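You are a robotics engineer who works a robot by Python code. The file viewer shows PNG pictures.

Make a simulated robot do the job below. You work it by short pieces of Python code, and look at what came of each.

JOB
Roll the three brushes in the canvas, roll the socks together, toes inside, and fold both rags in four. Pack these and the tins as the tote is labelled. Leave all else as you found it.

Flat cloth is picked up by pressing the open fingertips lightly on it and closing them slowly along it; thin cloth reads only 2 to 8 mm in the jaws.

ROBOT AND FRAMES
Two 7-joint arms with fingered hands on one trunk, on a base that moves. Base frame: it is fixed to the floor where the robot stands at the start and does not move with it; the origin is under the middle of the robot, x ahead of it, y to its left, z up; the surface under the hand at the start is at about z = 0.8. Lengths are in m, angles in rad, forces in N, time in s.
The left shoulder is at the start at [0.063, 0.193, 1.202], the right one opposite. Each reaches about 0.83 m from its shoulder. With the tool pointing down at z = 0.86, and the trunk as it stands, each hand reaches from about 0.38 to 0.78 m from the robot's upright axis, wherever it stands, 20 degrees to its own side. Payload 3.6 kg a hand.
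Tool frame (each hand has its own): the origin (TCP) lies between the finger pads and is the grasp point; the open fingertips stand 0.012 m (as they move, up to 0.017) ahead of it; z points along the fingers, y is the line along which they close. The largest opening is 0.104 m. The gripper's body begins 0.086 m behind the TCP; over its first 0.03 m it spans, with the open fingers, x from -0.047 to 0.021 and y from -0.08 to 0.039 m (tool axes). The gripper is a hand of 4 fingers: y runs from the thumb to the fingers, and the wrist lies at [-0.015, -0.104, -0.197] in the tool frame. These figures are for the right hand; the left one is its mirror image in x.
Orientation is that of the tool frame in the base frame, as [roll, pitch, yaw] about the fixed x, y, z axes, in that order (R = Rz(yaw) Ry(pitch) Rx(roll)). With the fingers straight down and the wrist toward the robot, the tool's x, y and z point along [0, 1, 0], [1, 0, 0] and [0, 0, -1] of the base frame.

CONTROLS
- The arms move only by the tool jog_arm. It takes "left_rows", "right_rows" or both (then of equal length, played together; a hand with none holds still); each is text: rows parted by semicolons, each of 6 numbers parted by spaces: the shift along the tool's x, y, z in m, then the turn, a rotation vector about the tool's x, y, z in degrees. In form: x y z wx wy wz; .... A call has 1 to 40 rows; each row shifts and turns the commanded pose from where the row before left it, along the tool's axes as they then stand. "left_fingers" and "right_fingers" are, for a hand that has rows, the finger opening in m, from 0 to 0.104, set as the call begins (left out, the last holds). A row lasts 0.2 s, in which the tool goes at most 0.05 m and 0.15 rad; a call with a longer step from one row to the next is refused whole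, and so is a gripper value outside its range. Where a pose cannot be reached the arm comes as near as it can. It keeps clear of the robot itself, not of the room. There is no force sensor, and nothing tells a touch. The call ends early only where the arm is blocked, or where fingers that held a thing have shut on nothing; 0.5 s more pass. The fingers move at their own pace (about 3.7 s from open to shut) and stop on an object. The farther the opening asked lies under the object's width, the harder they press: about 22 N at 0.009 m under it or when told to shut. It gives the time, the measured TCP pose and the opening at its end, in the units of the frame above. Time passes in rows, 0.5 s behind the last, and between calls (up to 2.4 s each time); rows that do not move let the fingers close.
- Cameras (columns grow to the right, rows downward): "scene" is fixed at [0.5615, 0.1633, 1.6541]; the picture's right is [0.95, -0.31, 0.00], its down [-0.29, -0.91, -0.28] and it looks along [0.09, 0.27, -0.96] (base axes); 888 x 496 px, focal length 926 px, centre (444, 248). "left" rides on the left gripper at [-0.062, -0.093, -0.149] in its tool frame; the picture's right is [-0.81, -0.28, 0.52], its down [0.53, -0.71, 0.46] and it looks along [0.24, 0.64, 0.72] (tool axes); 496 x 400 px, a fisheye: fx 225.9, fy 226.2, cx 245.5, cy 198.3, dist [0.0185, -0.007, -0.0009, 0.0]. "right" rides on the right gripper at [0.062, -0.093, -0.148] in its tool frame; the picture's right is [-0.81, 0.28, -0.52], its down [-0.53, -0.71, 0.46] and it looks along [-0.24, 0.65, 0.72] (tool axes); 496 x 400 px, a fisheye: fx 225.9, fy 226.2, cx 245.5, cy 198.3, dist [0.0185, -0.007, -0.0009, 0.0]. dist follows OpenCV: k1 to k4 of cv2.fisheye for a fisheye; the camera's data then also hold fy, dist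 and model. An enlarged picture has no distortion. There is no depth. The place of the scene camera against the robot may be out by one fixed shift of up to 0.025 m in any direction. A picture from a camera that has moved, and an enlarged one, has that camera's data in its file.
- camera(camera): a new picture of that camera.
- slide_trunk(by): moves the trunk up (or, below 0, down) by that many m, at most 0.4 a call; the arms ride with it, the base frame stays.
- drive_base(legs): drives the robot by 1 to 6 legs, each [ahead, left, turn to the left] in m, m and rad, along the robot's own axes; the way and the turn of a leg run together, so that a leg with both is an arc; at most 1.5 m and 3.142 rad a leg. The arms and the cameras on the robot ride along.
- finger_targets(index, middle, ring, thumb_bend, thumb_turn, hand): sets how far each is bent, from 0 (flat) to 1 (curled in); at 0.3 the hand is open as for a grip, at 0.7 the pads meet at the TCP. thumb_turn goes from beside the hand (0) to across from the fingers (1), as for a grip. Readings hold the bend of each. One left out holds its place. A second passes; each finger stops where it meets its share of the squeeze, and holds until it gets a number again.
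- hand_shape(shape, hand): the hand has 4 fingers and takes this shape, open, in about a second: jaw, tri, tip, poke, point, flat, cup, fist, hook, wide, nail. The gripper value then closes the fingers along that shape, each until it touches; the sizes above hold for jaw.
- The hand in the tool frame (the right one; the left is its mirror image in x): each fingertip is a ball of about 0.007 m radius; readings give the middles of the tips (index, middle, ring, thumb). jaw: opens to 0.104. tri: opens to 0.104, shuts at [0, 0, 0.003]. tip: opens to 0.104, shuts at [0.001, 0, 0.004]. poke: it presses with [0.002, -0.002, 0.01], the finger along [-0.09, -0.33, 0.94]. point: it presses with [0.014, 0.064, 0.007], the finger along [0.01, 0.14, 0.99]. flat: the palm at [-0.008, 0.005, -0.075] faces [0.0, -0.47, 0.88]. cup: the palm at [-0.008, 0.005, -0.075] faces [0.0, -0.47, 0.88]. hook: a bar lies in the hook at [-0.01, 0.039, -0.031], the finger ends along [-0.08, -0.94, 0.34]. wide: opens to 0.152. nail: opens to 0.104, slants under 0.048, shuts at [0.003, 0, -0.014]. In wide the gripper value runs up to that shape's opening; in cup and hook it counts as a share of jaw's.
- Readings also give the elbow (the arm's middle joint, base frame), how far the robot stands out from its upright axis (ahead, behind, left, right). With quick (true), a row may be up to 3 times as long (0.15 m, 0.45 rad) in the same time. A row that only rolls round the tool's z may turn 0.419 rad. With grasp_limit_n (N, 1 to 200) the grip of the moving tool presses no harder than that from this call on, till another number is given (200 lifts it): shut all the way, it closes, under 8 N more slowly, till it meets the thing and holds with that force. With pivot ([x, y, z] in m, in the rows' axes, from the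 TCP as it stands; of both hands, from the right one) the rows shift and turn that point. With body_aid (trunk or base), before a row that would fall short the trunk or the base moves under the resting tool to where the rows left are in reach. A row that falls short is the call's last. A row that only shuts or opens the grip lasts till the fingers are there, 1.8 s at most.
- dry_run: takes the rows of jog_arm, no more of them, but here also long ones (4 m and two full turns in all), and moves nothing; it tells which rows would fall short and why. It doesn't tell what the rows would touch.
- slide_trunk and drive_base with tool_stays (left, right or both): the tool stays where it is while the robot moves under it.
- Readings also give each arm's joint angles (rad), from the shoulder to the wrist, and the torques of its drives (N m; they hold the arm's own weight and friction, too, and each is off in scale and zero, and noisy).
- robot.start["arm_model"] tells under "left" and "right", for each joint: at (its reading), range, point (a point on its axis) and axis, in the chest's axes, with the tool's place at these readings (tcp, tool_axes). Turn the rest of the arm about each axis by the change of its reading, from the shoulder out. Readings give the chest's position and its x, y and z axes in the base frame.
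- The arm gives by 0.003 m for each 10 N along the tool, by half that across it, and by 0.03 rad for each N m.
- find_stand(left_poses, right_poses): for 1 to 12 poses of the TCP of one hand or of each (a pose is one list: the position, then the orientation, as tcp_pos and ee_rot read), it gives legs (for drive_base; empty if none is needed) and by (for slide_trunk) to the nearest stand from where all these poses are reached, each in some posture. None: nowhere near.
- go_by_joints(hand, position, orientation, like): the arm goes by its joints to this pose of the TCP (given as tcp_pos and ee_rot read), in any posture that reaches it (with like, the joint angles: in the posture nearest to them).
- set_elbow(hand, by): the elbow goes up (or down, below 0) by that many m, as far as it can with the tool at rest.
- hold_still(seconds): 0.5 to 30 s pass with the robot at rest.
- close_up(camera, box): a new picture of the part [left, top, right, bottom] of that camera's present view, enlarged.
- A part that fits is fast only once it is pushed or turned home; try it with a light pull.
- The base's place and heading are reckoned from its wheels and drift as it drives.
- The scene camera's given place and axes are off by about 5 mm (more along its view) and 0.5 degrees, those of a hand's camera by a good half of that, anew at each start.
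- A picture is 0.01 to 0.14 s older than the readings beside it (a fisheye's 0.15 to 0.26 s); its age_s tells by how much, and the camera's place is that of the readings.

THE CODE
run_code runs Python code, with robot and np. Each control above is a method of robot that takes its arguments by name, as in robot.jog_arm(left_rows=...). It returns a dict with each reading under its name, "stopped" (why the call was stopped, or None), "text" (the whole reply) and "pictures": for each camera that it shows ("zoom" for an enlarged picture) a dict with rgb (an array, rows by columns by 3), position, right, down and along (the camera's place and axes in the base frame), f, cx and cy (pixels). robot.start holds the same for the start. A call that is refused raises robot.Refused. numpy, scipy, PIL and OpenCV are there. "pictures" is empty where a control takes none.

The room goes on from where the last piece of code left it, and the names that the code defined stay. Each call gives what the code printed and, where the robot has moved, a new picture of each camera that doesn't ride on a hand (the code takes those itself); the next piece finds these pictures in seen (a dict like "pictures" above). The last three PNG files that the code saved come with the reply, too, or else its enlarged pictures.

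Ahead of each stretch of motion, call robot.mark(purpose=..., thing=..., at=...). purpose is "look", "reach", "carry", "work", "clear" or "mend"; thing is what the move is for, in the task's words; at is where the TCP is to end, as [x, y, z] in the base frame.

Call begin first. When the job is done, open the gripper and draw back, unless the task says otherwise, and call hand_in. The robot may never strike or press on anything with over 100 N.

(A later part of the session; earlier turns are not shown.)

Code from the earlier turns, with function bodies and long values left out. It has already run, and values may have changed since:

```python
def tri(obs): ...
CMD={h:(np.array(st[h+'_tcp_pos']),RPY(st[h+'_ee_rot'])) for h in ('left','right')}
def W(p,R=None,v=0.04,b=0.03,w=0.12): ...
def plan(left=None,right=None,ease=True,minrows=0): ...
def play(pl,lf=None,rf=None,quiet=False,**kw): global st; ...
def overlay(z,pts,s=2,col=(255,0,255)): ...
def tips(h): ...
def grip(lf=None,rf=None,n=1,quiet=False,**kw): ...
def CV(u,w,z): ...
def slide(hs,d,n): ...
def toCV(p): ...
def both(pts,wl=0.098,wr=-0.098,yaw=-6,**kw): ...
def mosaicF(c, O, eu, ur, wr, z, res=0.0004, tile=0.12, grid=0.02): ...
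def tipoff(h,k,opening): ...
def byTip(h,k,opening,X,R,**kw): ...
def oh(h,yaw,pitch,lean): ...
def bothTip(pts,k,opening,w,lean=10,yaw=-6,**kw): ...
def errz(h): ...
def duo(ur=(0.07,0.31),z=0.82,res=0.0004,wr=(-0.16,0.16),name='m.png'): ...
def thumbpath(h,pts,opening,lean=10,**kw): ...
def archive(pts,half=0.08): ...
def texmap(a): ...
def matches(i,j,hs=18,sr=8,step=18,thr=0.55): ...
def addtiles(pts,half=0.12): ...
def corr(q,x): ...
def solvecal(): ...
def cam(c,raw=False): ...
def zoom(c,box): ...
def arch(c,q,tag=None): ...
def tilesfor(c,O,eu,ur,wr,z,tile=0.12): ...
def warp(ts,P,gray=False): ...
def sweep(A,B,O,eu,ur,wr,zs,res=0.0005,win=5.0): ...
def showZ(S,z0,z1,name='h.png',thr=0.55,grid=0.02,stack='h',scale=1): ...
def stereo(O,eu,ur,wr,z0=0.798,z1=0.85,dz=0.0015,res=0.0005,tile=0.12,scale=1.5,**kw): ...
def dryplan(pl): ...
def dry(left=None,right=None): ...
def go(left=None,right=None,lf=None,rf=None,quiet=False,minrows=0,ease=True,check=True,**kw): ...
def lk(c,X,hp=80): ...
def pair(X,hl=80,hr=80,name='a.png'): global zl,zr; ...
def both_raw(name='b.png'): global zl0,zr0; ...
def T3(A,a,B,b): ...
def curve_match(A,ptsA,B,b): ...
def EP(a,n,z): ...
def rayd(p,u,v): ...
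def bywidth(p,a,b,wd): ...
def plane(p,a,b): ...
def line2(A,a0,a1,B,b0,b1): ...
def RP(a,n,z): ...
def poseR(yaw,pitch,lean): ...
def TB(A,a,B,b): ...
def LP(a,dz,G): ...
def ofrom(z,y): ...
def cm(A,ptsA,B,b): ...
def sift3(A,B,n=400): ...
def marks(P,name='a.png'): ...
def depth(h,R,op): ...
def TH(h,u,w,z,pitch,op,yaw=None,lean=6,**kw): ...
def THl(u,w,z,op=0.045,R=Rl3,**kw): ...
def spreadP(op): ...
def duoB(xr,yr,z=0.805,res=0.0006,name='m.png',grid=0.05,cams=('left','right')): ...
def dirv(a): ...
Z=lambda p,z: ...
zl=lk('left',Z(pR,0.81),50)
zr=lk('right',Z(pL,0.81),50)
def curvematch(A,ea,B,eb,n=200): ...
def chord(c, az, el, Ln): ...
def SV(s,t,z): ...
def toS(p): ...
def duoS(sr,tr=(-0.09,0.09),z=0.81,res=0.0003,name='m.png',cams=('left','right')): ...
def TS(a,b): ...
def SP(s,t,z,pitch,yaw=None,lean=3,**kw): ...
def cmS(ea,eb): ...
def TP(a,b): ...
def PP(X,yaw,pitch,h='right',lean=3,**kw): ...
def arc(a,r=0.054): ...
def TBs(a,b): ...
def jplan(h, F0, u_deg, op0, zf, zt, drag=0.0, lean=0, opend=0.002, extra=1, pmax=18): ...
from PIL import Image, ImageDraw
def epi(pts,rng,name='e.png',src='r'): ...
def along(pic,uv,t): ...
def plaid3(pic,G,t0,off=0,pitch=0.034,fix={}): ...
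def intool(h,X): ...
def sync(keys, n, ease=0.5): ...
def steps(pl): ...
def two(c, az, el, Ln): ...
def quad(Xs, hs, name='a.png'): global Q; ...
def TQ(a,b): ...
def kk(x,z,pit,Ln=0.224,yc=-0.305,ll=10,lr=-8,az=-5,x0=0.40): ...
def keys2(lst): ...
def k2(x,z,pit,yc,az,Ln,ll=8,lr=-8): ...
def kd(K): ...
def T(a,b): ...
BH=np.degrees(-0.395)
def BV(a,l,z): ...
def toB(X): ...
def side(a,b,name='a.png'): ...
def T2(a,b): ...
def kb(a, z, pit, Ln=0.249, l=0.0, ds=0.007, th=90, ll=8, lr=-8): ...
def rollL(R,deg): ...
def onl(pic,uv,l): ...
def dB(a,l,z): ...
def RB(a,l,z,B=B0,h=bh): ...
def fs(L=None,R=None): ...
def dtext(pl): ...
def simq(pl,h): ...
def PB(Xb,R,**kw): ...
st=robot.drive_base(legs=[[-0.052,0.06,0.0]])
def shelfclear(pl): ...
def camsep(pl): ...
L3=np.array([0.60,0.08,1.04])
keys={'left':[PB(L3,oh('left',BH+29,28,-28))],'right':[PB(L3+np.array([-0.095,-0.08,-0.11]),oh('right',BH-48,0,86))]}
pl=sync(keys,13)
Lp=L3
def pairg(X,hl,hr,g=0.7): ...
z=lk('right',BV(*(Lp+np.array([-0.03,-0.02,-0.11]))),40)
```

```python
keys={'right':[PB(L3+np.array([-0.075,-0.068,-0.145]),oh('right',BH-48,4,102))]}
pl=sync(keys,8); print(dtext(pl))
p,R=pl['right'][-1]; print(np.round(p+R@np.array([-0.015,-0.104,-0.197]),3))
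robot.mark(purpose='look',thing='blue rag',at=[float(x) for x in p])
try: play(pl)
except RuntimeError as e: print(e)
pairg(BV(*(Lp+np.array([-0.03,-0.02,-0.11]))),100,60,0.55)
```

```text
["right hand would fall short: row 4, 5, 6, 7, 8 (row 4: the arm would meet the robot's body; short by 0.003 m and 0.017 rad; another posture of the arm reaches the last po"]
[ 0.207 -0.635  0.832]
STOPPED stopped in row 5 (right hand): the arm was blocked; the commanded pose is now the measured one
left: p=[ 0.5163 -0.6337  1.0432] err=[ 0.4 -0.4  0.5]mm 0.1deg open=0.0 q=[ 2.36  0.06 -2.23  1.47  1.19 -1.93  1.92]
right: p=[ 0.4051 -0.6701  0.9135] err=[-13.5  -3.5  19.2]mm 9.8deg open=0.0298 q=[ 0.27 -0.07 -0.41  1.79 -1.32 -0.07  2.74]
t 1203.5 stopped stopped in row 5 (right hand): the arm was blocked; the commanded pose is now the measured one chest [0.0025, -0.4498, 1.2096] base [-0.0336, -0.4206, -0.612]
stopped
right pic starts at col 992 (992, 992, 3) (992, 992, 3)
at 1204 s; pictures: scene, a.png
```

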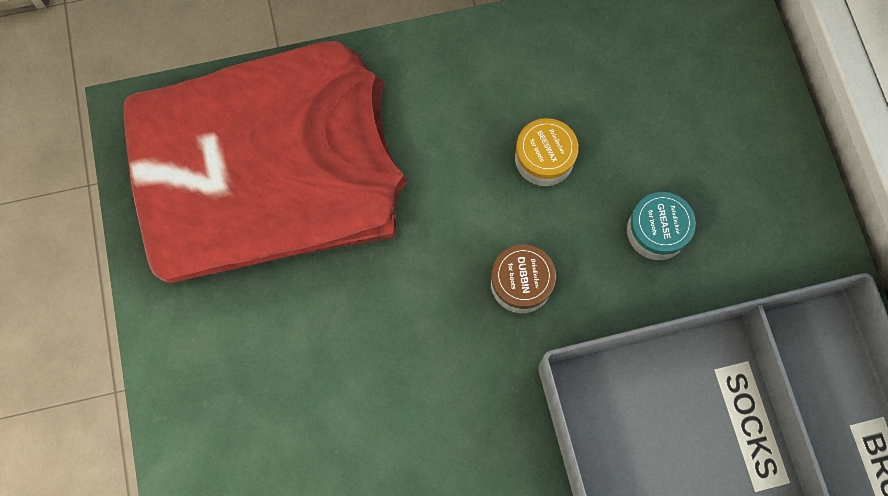

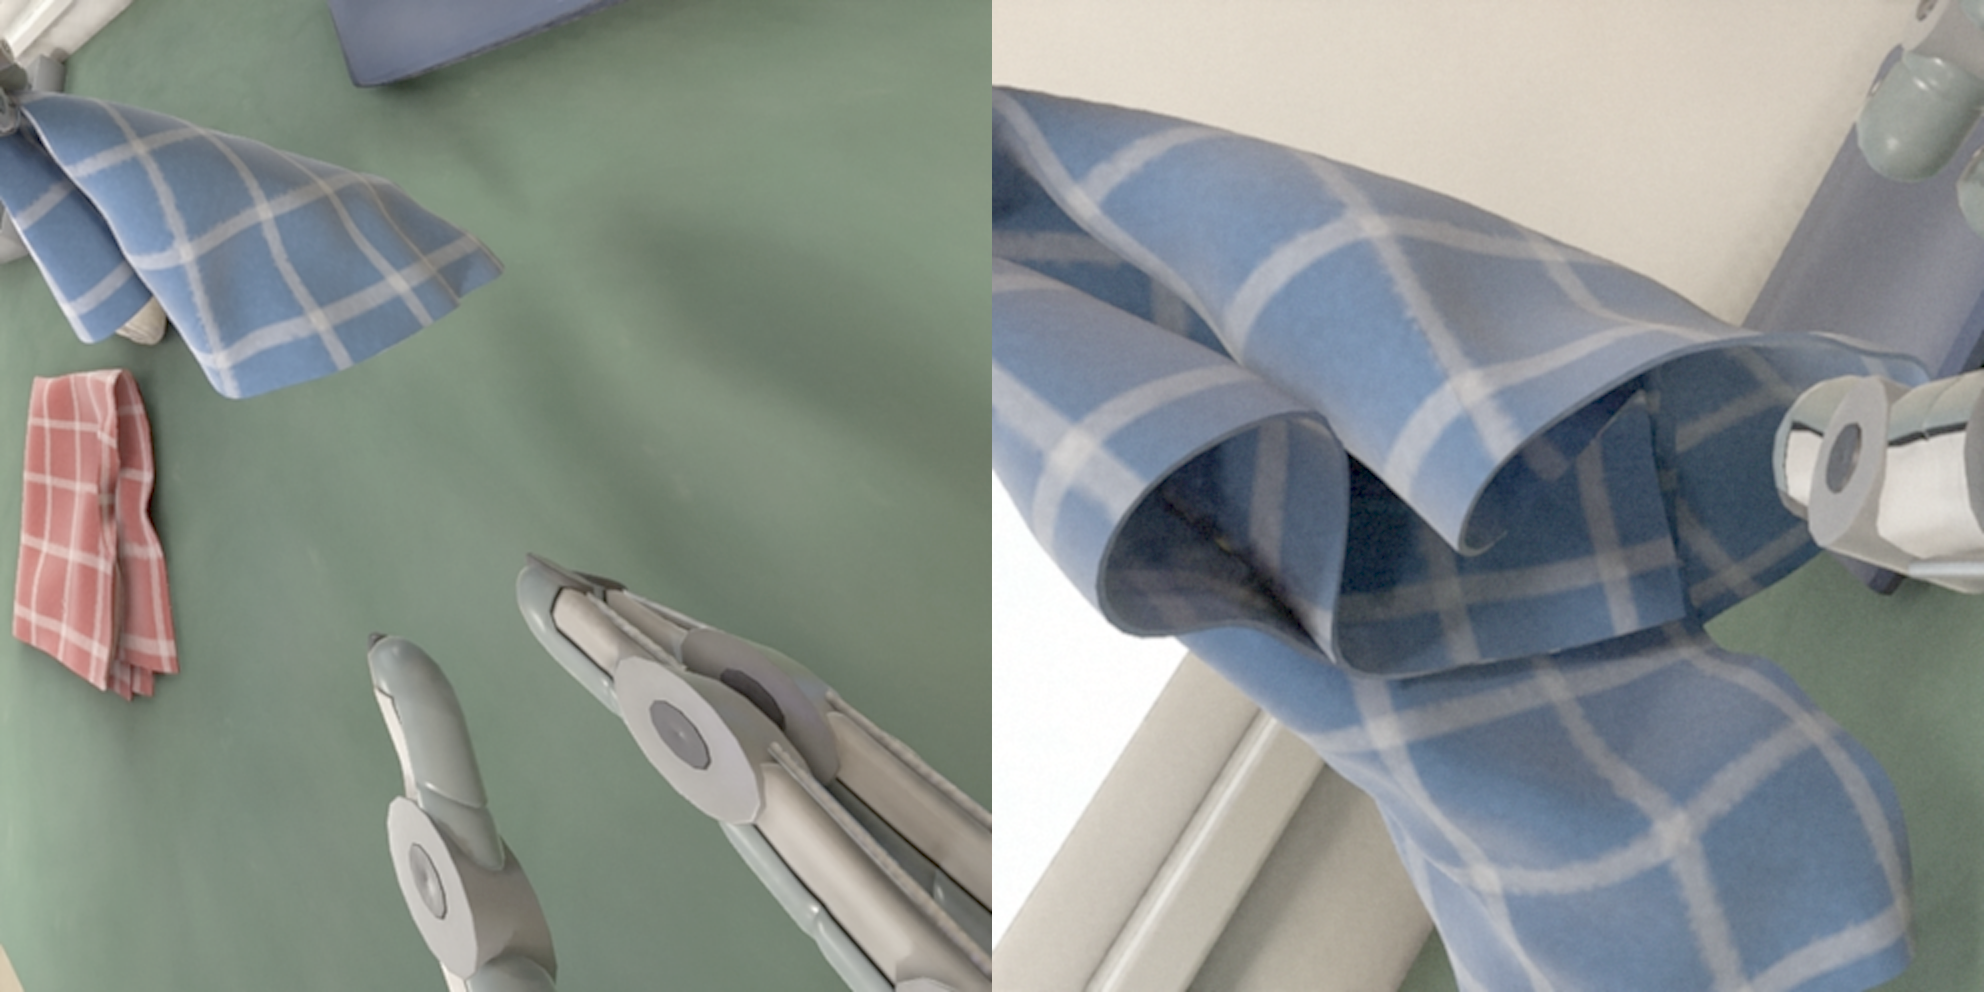

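```python
def T2(a,b):
    X,e=tri([(z,a[0]*496/1400,a[1]*496/1400),(zr,(b[0]-992)/2,b[1]/2)]); return np.round(toB(X)-Lp,3),np.round(e,4)
print(np.round(toB(z['position'])-Lp,3),np.round(toB(zr['position'])-Lp,3))
for nm,a,b in [('c14 check',(645,585),(1466,385)),('L1 corner',(950,988),(1685,614)),('L1 cross',(808,888),(1605,562)),('L1 cross2',(482,972),(1448,592)),('low c1',(935,1045),(1678,643)),('low c2',(690,1150),(1553,685)),('low c3',(1215,1222),(1805,725)),('low c4',(362,1280),(1385,730)),('sliver',(905,700),(1668,478)),('inside L4 cross',(1015,895),(1720,572)),('inside L4 c2',(1150,500),(1750,358))]:
    print(nm,*T2(a,b))
z2=lk('right',BV(*(Lp+np.array([-0.01,-0.01,-0.12]))),75); Image.fromarray(np.clip(255*(z2['rgb']/255.)**0.5,0,255).astype(np.uint8)).resize((1400,1400),Image.LANCZOS).save('a.png')
z3=lk('right',along(zr,(1640-992,420),0.28),16); Image.fromarray(np.clip(255*(z3['rgb']/255.*1.8)**0.6,0,255).astype(np.uint8)).resize((992,992),Image.LANCZOS).save('c.png')
```

```text
[-0.27  -0.11  -0.034] [-0.268 -0.11  -0.072]
c14 check [-0.061 -0.031 -0.092] [0.0001 0.0001]
L1 corner [ 0.015  0.015 -0.159] [0.0001 0.0001]
L1 cross [ 0.001  0.008 -0.137] [0.0001 0.0001]
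L1 cross2 [-0.01   0.021 -0.114] [0.0004 0.0004]
low c1 [ 0.014  0.02  -0.16 ] [0. 0.]
low c2 [-0.004  0.03  -0.14 ] [0.0001 0.0001]
low c3 [-0.007  0.012 -0.182] [0. 0.]
low c4 [-0.029  0.036 -0.115] [0.0006 0.0006]
sliver [ 0.034  0.001 -0.146] [0.0003 0.0003]
inside L4 cross [ 0.026  0.009 -0.163] [0.0001 0.0001]
inside L4 c2 [-0.019 -0.042 -0.133] [0.0006 0.0006]
at 1204 s; pictures: a.png, c.png
```

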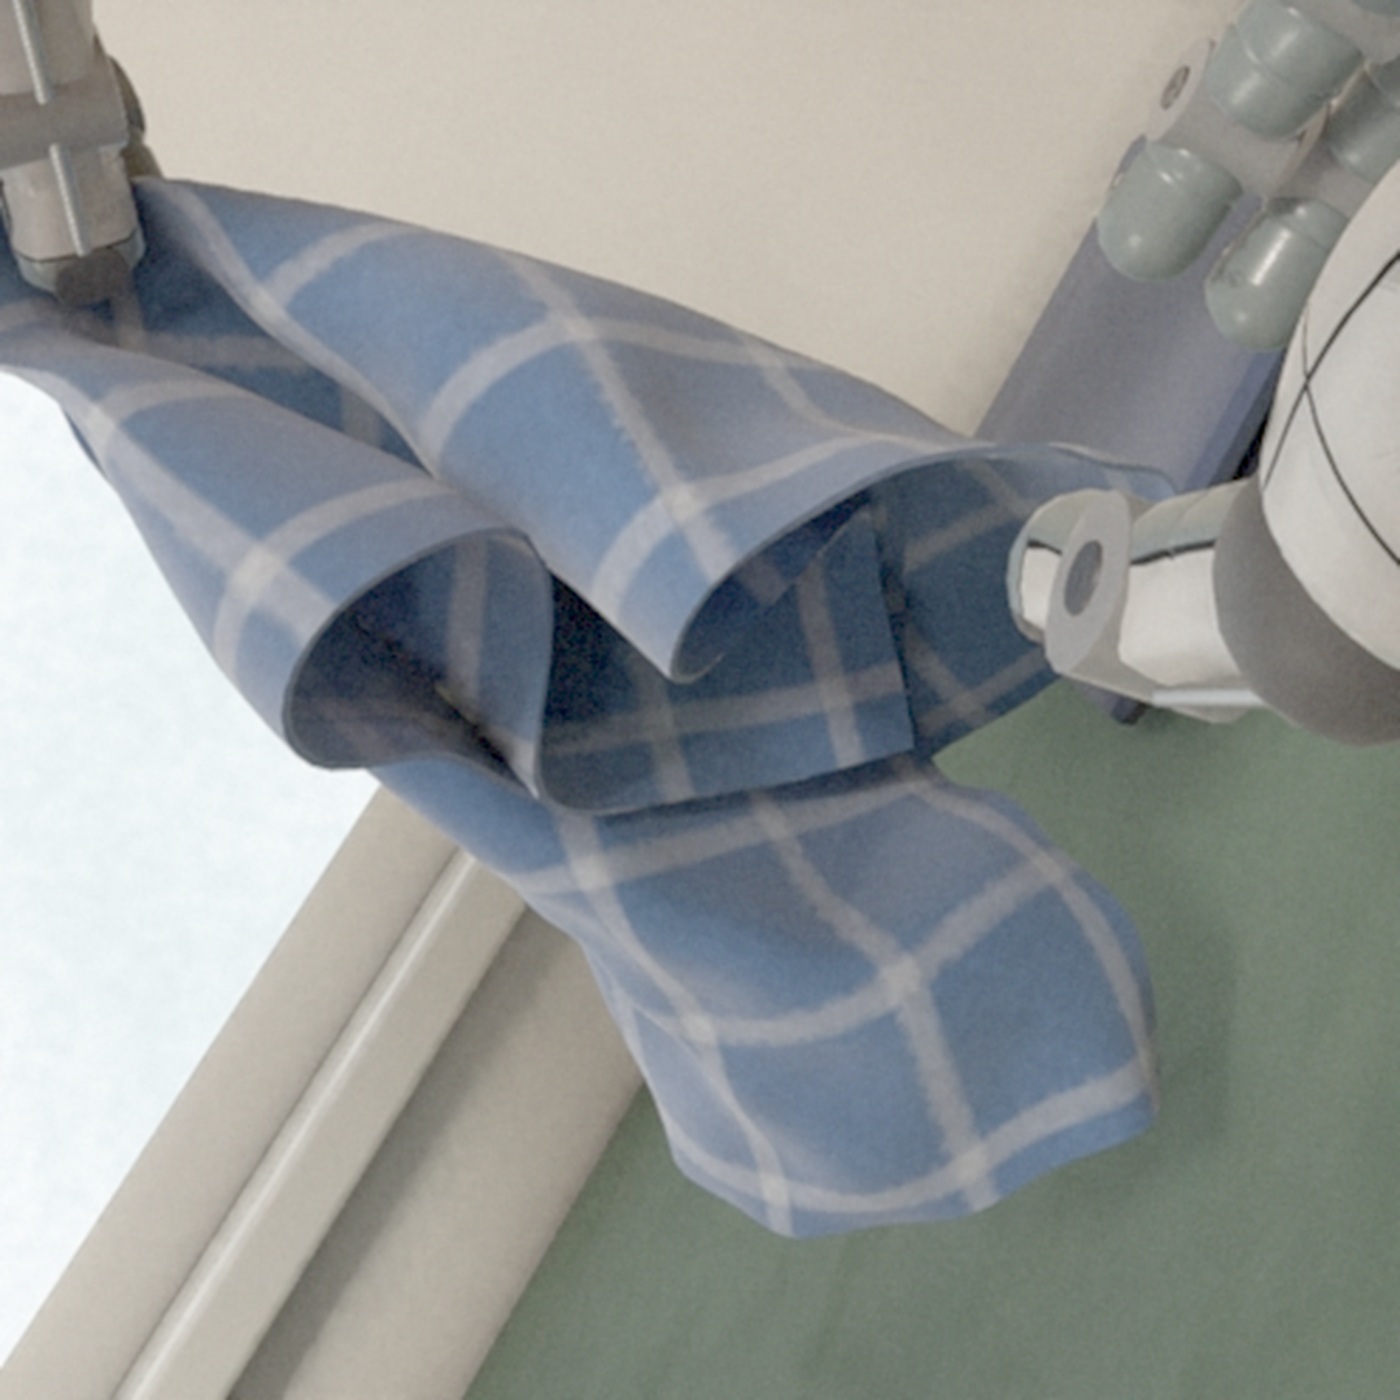

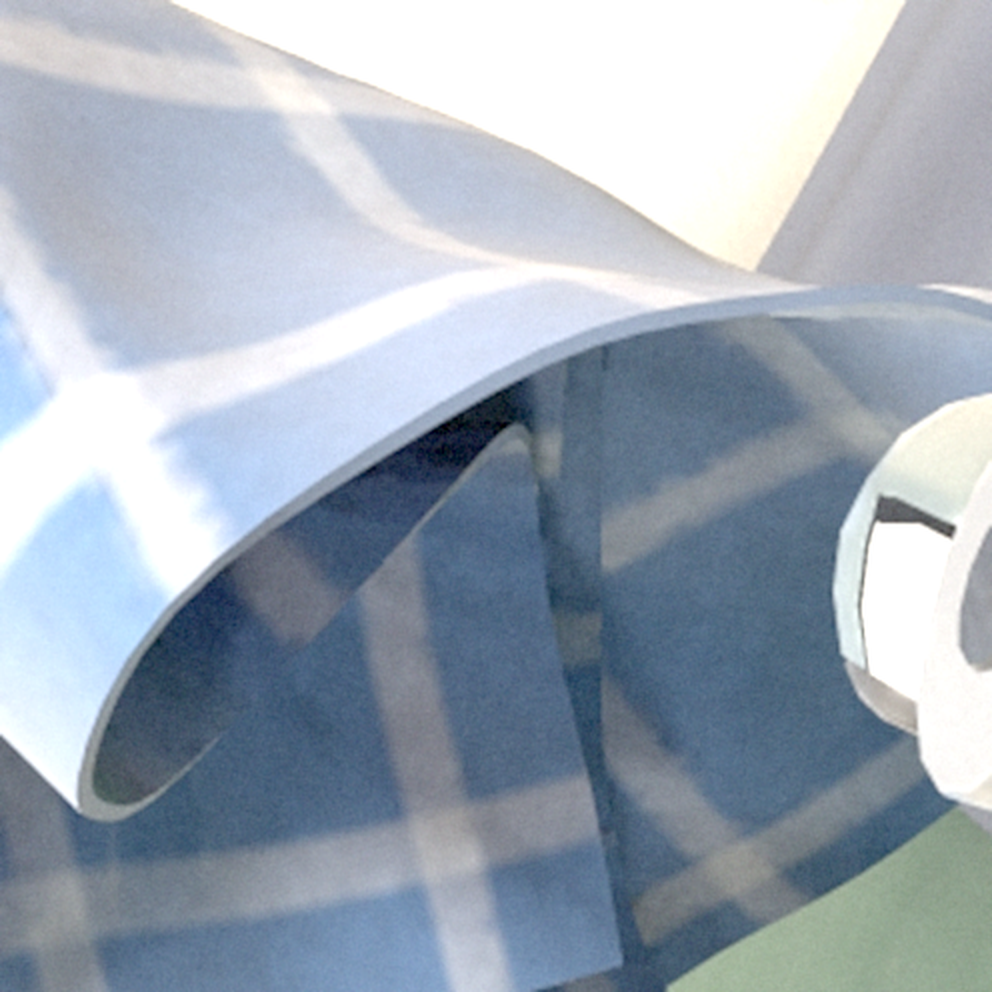

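```python
def safeplay(pl,**kw):
    t=dtext(pl)
    if t!=['every row is in reach']: print('NOT PLAYED',t); return False
    try: play(pl,**kw)
    except RuntimeError as e: print(e); return False
    return True
Rr=oh('right',BH-56,0,74)
k0=byTip('right','thumb',0.06,BV(*(Lp+np.array([-0.105,-0.012,-0.094]))),Rr)
k1=byTip('right','thumb',0.06,BV(*(Lp+np.array([-0.075,0.0,-0.099]))),Rr,v=0.015)
pl=plan(None,[k0,k1],True,9)
robot.mark(purpose='mend',thing='blue rag',at=[float(x) for x in k1['p']])
safeplay(pl,rf=0.06)
print(np.round([toB(t)-Lp for t in tips('right')],4))
pairg(BV(*(Lp+np.array([-0.04,-0.02,-0.10]))),80,70,0.6)
```

```text
left: p=[ 0.5164 -0.6337  1.0432] err=[0.1 0.  0. ]mm 0.0deg open=0.0 q=[ 2.37  0.06 -2.23  1.47  1.19 -1.93  1.92]
right: p=[ 0.4528 -0.6393  0.9422] err=[0.3 0.7 0.4]mm 0.2deg open=0.0578 q=[ 0.6   0.   -0.82  1.87 -0.79 -0.94  2.24]
t 1206.1 stopped None chest [0.0026, -0.4499, 1.2093] base [-0.0336, -0.4207, -0.612]
[[-0.0312 -0.0597 -0.0937]
 [-0.0343 -0.0625 -0.1099]
 [-0.042  -0.0663 -0.1249]
 [-0.0748  0.0009 -0.0983]]
right pic starts at col 992 (992, 992, 3) (992, 992, 3)
at 1206 s; pictures: scene, a.png
```

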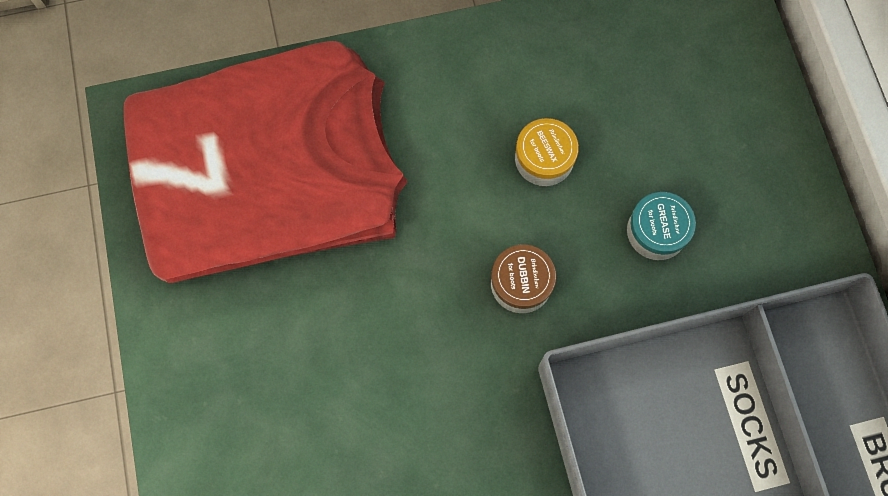

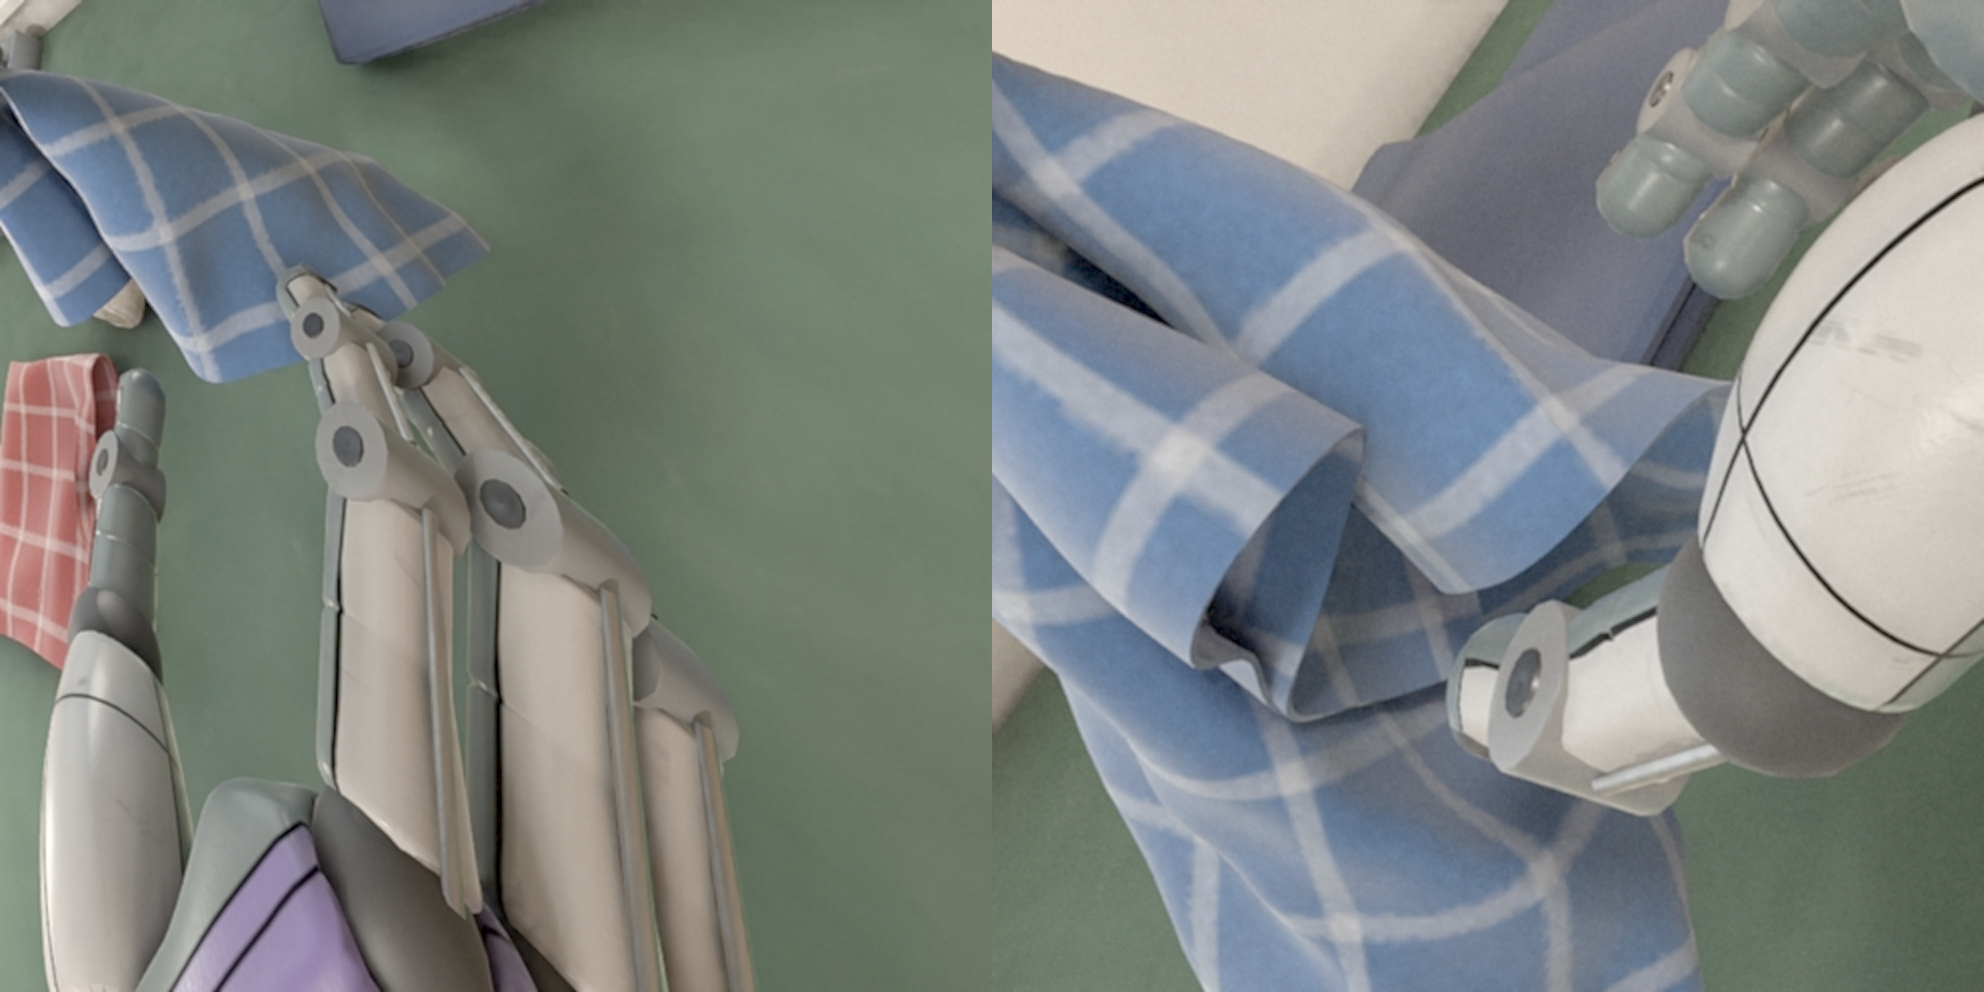

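```python
k1=byTip('right','thumb',0.058,BV(*(Lp+np.array([-0.043,0.004,-0.097]))),oh('right',BH-54,0,74),v=0.012)
safeplay(plan(None,[k1],True,0),quiet=True)
k2=byTip('right','thumb',0.05,BV(*(Lp+np.array([-0.040,-0.020,-0.097]))),oh('right',BH-40,0,74))
k3=byTip('right','thumb',0.04,BV(*(Lp+np.array([-0.030,-0.045,-0.094]))),oh('right',BH-22,0,74))
pl=sync({'right':[k2,k3]},12)
robot.mark(purpose='mend',thing='blue rag',at=[float(x) for x in k3['p']])
safeplay(pl,rf=0.04)
print(np.round([toB(t)-Lp for t in tips('right')],4))
pairg(BV(*(Lp+np.array([-0.02,-0.03,-0.10]))),85,85,0.6)
```

```text
left: p=[ 0.5164 -0.6338  1.0431] err=[ 0.1 -0.1 -0.1]mm 0.0deg open=0.0 q=[ 2.36  0.06 -2.23  1.47  1.19 -1.92  1.92]
right: p=[ 0.4898 -0.683   0.9468] err=[ 0.1 -0.1 -0. ]mm 0.5deg open=0.0382 q=[ 1.11  0.44 -1.03  1.65  0.2  -0.36  2.  ]
t 1210.3 stopped None chest [0.0025, -0.4499, 1.2097] base [-0.0336, -0.4207, -0.612]
[[ 0.0209 -0.0633 -0.0886]
 [ 0.02   -0.0671 -0.1047]
 [ 0.0162 -0.0747 -0.1195]
 [-0.0304 -0.0454 -0.0934]]
right pic starts at col 992 (992, 992, 3) (992, 992, 3)
at 1210 s; pictures: scene, a.png
```

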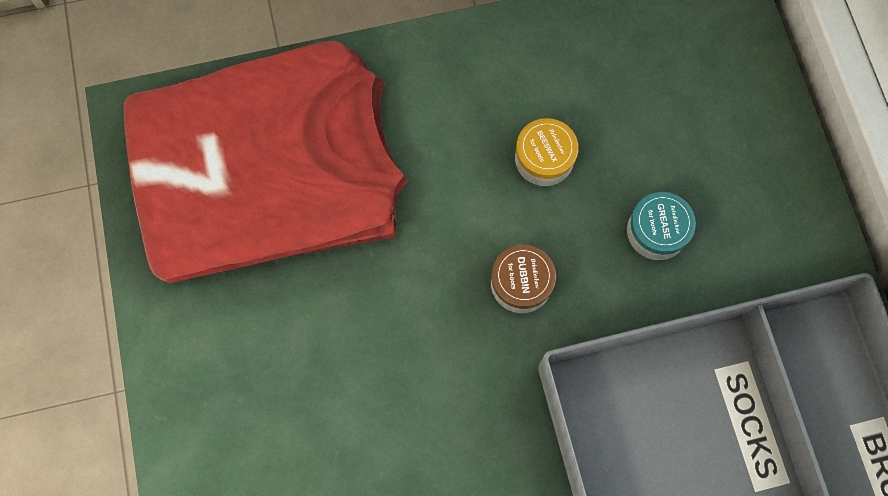

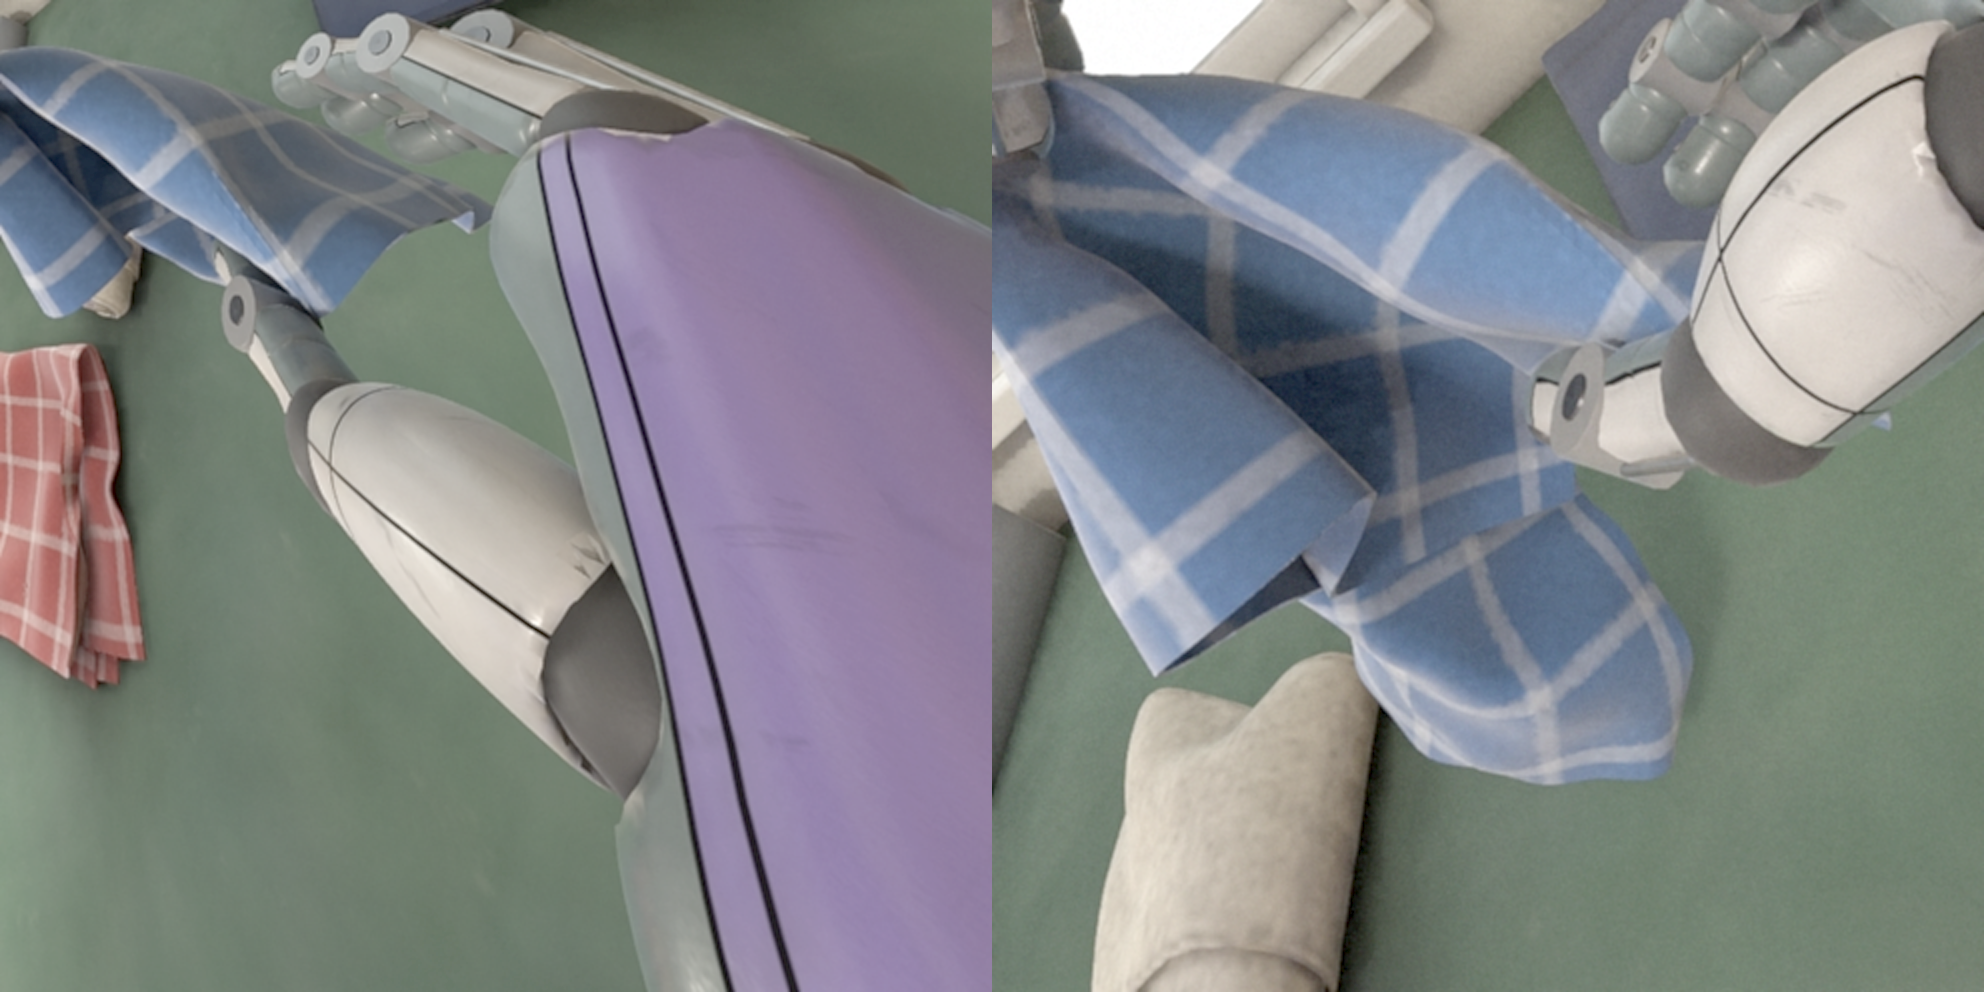

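```python
Rr=oh('right',BH-58,0,72)
k2=byTip('right','thumb',0.04,BV(*(Lp+np.array([-0.052,-0.018,-0.102]))),oh('right',BH-42,0,73))
k3=PB(Lp+np.array([-0.075,-0.018,-0.128]),Rr)
pl=sync({'right':[k2,k3]},11)
robot.mark(purpose='mend',thing='blue rag',at=[float(x) for x in k3['p']])
safeplay(pl)
grip(rf=0.016,quiet=True)
print(np.round([toB(t)-Lp for t in tips('right')],4))
pairg(BV(*(Lp+np.array([-0.05,-0.015,-0.11]))),55,55,0.6)
```

```text
left: p=[ 0.5163 -0.6336  1.0431] err=[ 0.   0.1 -0.1]mm 0.1deg open=0.0 q=[ 2.36  0.06 -2.23  1.47  1.19 -1.92  1.92]
right: p=[ 0.438  -0.6195  0.914 ] err=[0.3 0.3 0.9]mm 0.1deg open=0.0382 q=[ 0.55 -0.   -0.89  1.84 -0.91 -0.98  2.34]
t 1213.0 stopped None chest [0.0023, -0.4498, 1.21] base [-0.0336, -0.4207, -0.612]
[[-0.0657 -0.0285 -0.1213]
 [-0.0691 -0.0311 -0.1381]
 [-0.0767 -0.037  -0.1529]
 [-0.082  -0.0071 -0.1266]]
right pic starts at col 992 (992, 992, 3) (992, 992, 3)
at 1215 s; pictures: scene, a.png
```

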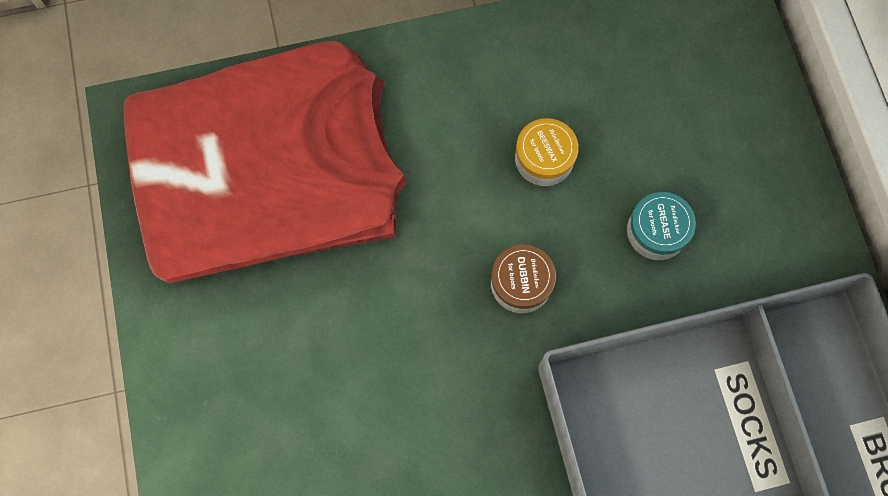

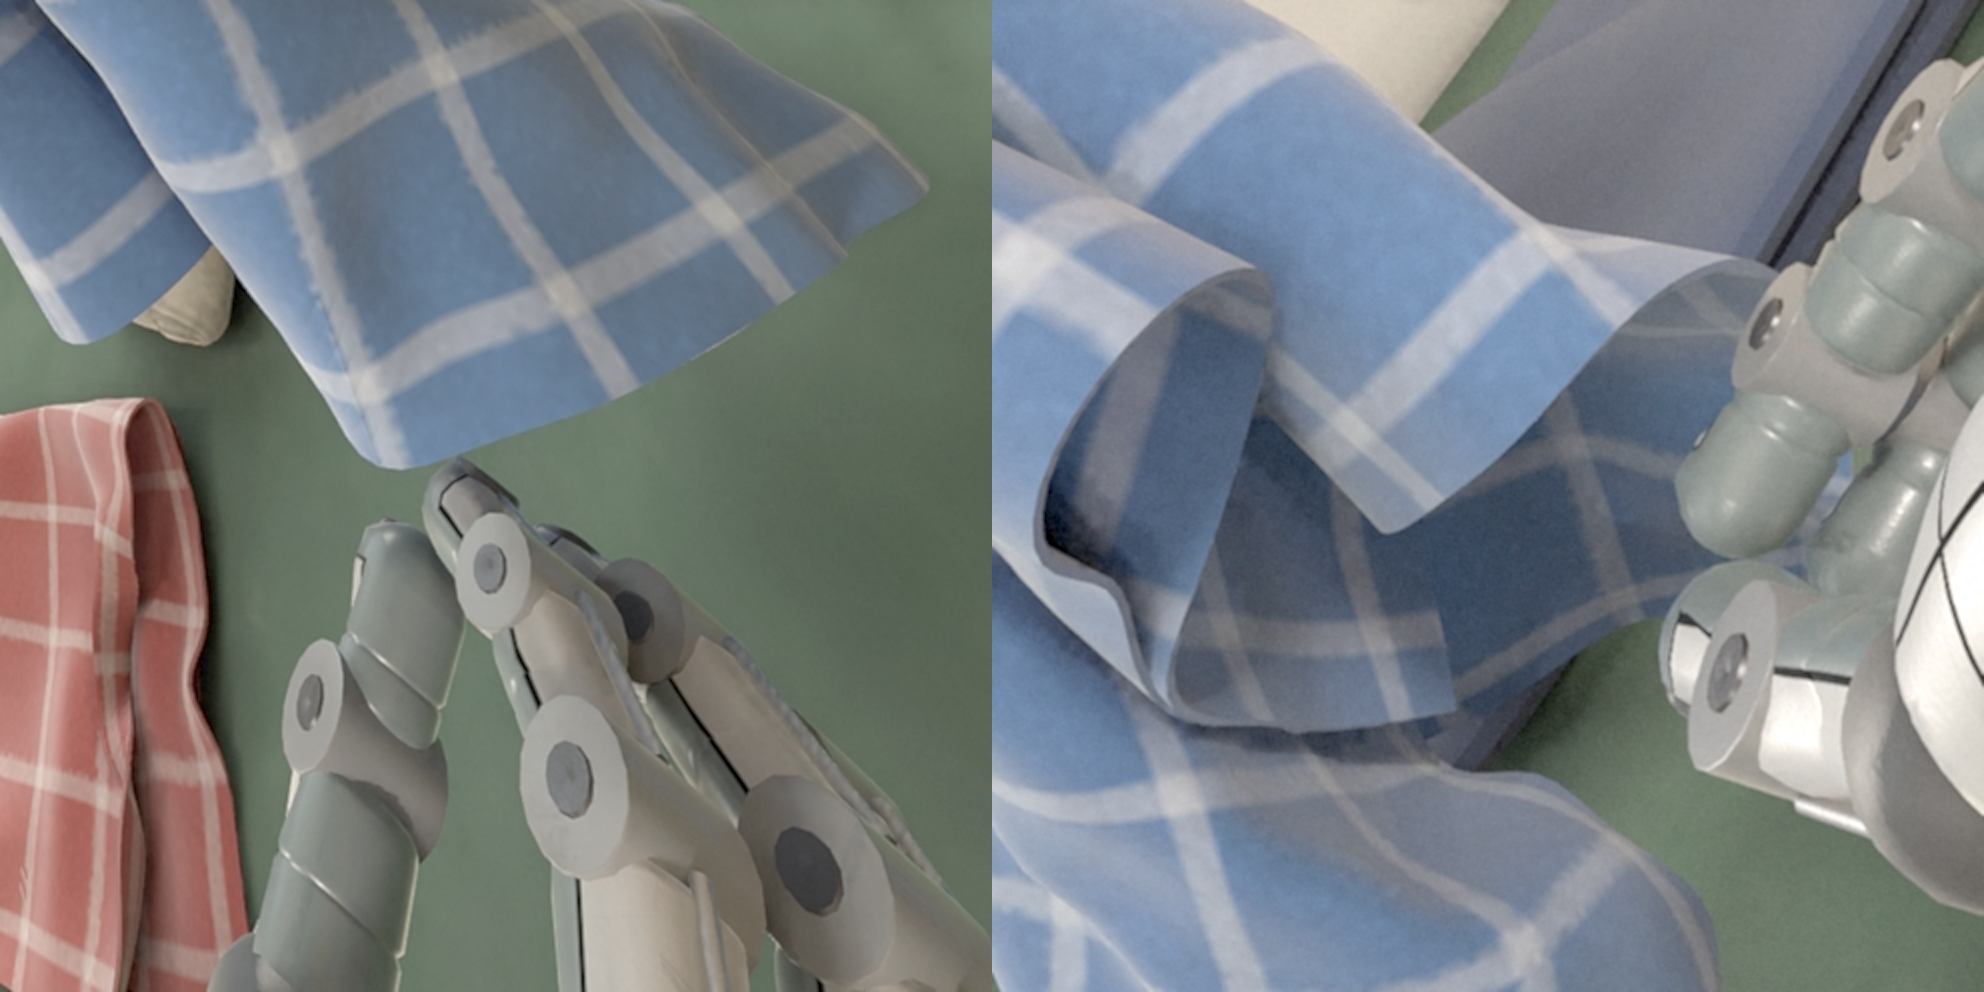

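```python
S1,e=TBs((395,466),(1632,318)); C14,e2=TBs((368,380),(1545,245)); S1=toB(S1)-Lp; print(S1,e,toB(C14)-Lp,e2)
print('cam',np.round(toB(zr['position'])-Lp,3))
for nm,uv in [('s0 end',(1435,508)),('L1 corner of flute',(1390,533)),('s0 x4',(1345,432))]:
    for t in (0.175,0.185,0.195,0.205):
        X=toB(along(zr,(uv[0]-992,uv[1]),t))-Lp; print(nm,t,np.round(X,4),round(np.linalg.norm(X-S1),4),round(np.linalg.norm(X),4))
print(round(np.linalg.norm(S1),4), np.linalg.norm(toB(zr['position'])-Lp-S1))
```

```text
[-0.0648 -0.0329 -0.1005] [0.0008 0.0008] [-0.0554 -0.0339 -0.0924] [0.0004 0.0004]
cam [-0.233 -0.005 -0.017]
s0 end 0.175 [-0.0756 -0.0066 -0.0931] 0.0294 0.1201
s0 end 0.185 [-0.0666 -0.0066 -0.0975] 0.0265 0.1183
s0 end 0.195 [-0.0576 -0.0067 -0.1018] 0.0272 0.1172
s0 end 0.205 [-0.0486 -0.0068 -0.1061] 0.0312 0.1169
L1 corner of flute 0.175 [-0.0749 -0.0023 -0.0917] 0.0334 0.1184
L1 corner of flute 0.185 [-0.0659 -0.0021 -0.0959] 0.0312 0.1164
L1 corner of flute 0.195 [-0.0568 -0.002  -0.1002] 0.0319 0.1152
L1 corner of flute 0.205 [-0.0478 -0.0019 -0.1044] 0.0356 0.1148
s0 x4 0.175 [-0.0713 -0.0065 -0.0834] 0.0321 0.1099
s0 x4 0.185 [-0.062  -0.0066 -0.0871] 0.0296 0.1071
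s0 x4 0.195 [-0.0528 -0.0067 -0.0909] 0.0304 0.1053
s0 x4 0.205 [-0.0435 -0.0068 -0.0947] 0.0342 0.1044
0.124 0.18999602627423548
at 1215 s; pictures: none, as the robot has not moved
```

```python
Rr=oh('right',BH-58,0,82)
k2=PB(Lp+np.array([-0.047,-0.003,-0.120]),Rr,v=0.012)
k3=PB(Lp+np.array([-0.042,-0.002,-0.097]),Rr,v=0.006)
pl=plan(None,[k2,k3],True,0)
robot.mark(purpose='mend',thing='blue rag',at=[float(x) for x in k3['p']])
safeplay(pl)
print(np.round([toB(t)-Lp for t in tips('right')],4))
pairg(BV(*(Lp+np.array([-0.045,-0.01,-0.095]))),50,50,0.6)
```

```text
left: p=[ 0.5163 -0.6338  1.0432] err=[ 0.  -0.1  0. ]mm 0.1deg open=0.0 q=[ 2.37  0.06 -2.23  1.47  1.19 -1.93  1.92]
right: p=[ 0.4745 -0.6174  0.944 ] err=[0.3 0.4 0.5]mm 0.3deg open=0.0155 q=[ 0.7  -0.01 -0.96  1.71 -1.   -0.96  2.62]
t 1216.6 stopped None chest [0.0025, -0.4499, 1.2095] base [-0.0336, -0.4207, -0.612]
[[-0.0326 -0.0124 -0.091 ]
 [-0.035  -0.0155 -0.108 ]
 [-0.0399 -0.0183 -0.1239]
 [-0.0511  0.0116 -0.0963]]
right pic starts at col 992 (992, 992, 3) (992, 992, 3)
at 1217 s; pictures: scene, a.png
```

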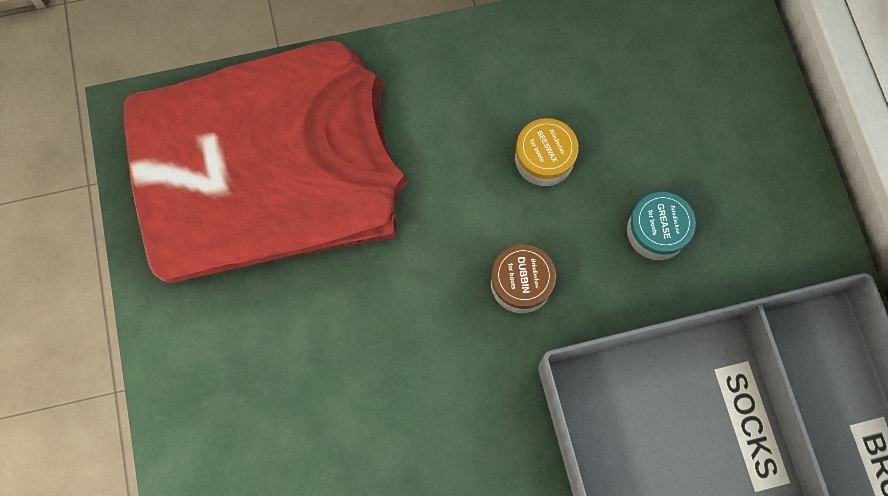

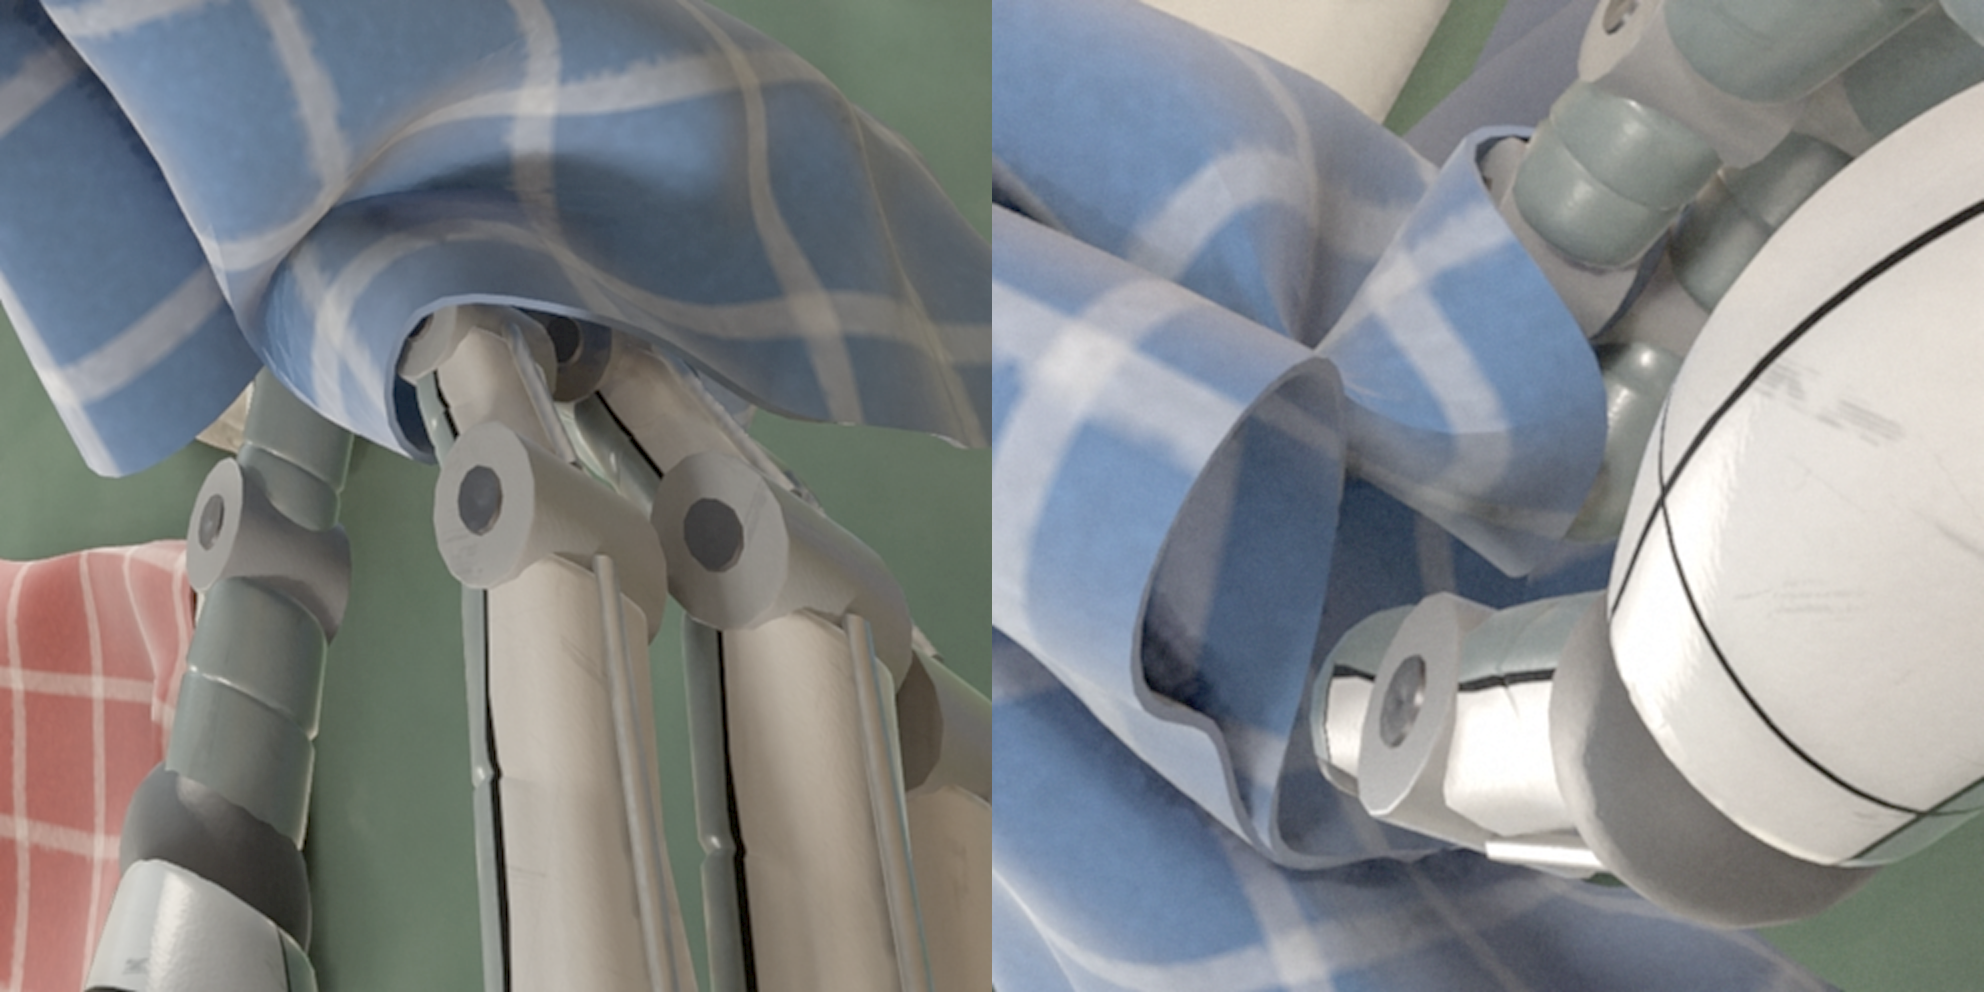

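```python
p,R=CMD['right']
go(right=[W(p+R@np.array([0.002,0.002,-0.002]),R,v=0.002)],rf=0.0,minrows=6,grasp_limit_n=15)
print(st['right_fingertips'])
pairg(BV(*(Lp+np.array([-0.045,-0.01,-0.095]))),50,50,0.6)
```

```text
left: p=[ 0.5163 -0.6337  1.0432] err=[0. 0. 0.]mm 0.0deg open=0.0 q=[ 2.37  0.06 -2.23  1.47  1.19 -1.93  1.92]
right: p=[ 0.4728 -0.6193  0.9459] err=[-0.1  0.7  0.2]mm 0.3deg open=0.0 q=[ 0.69 -0.   -0.96  1.72 -0.99 -0.96  2.61]
t 1218.8 stopped None chest [0.0025, -0.4499, 1.2095] base [-0.0336, -0.4207, -0.612]
[[0.0074, 0.0045, 0.0047], [-0.0105, -0.0011, 0.0025], [-0.0282, 0.0005, -0.0002], [-0.0011, -0.0024, 0.003]]
right pic starts at col 992 (992, 992, 3) (992, 992, 3)
at 1219 s; pictures: scene, a.png
```

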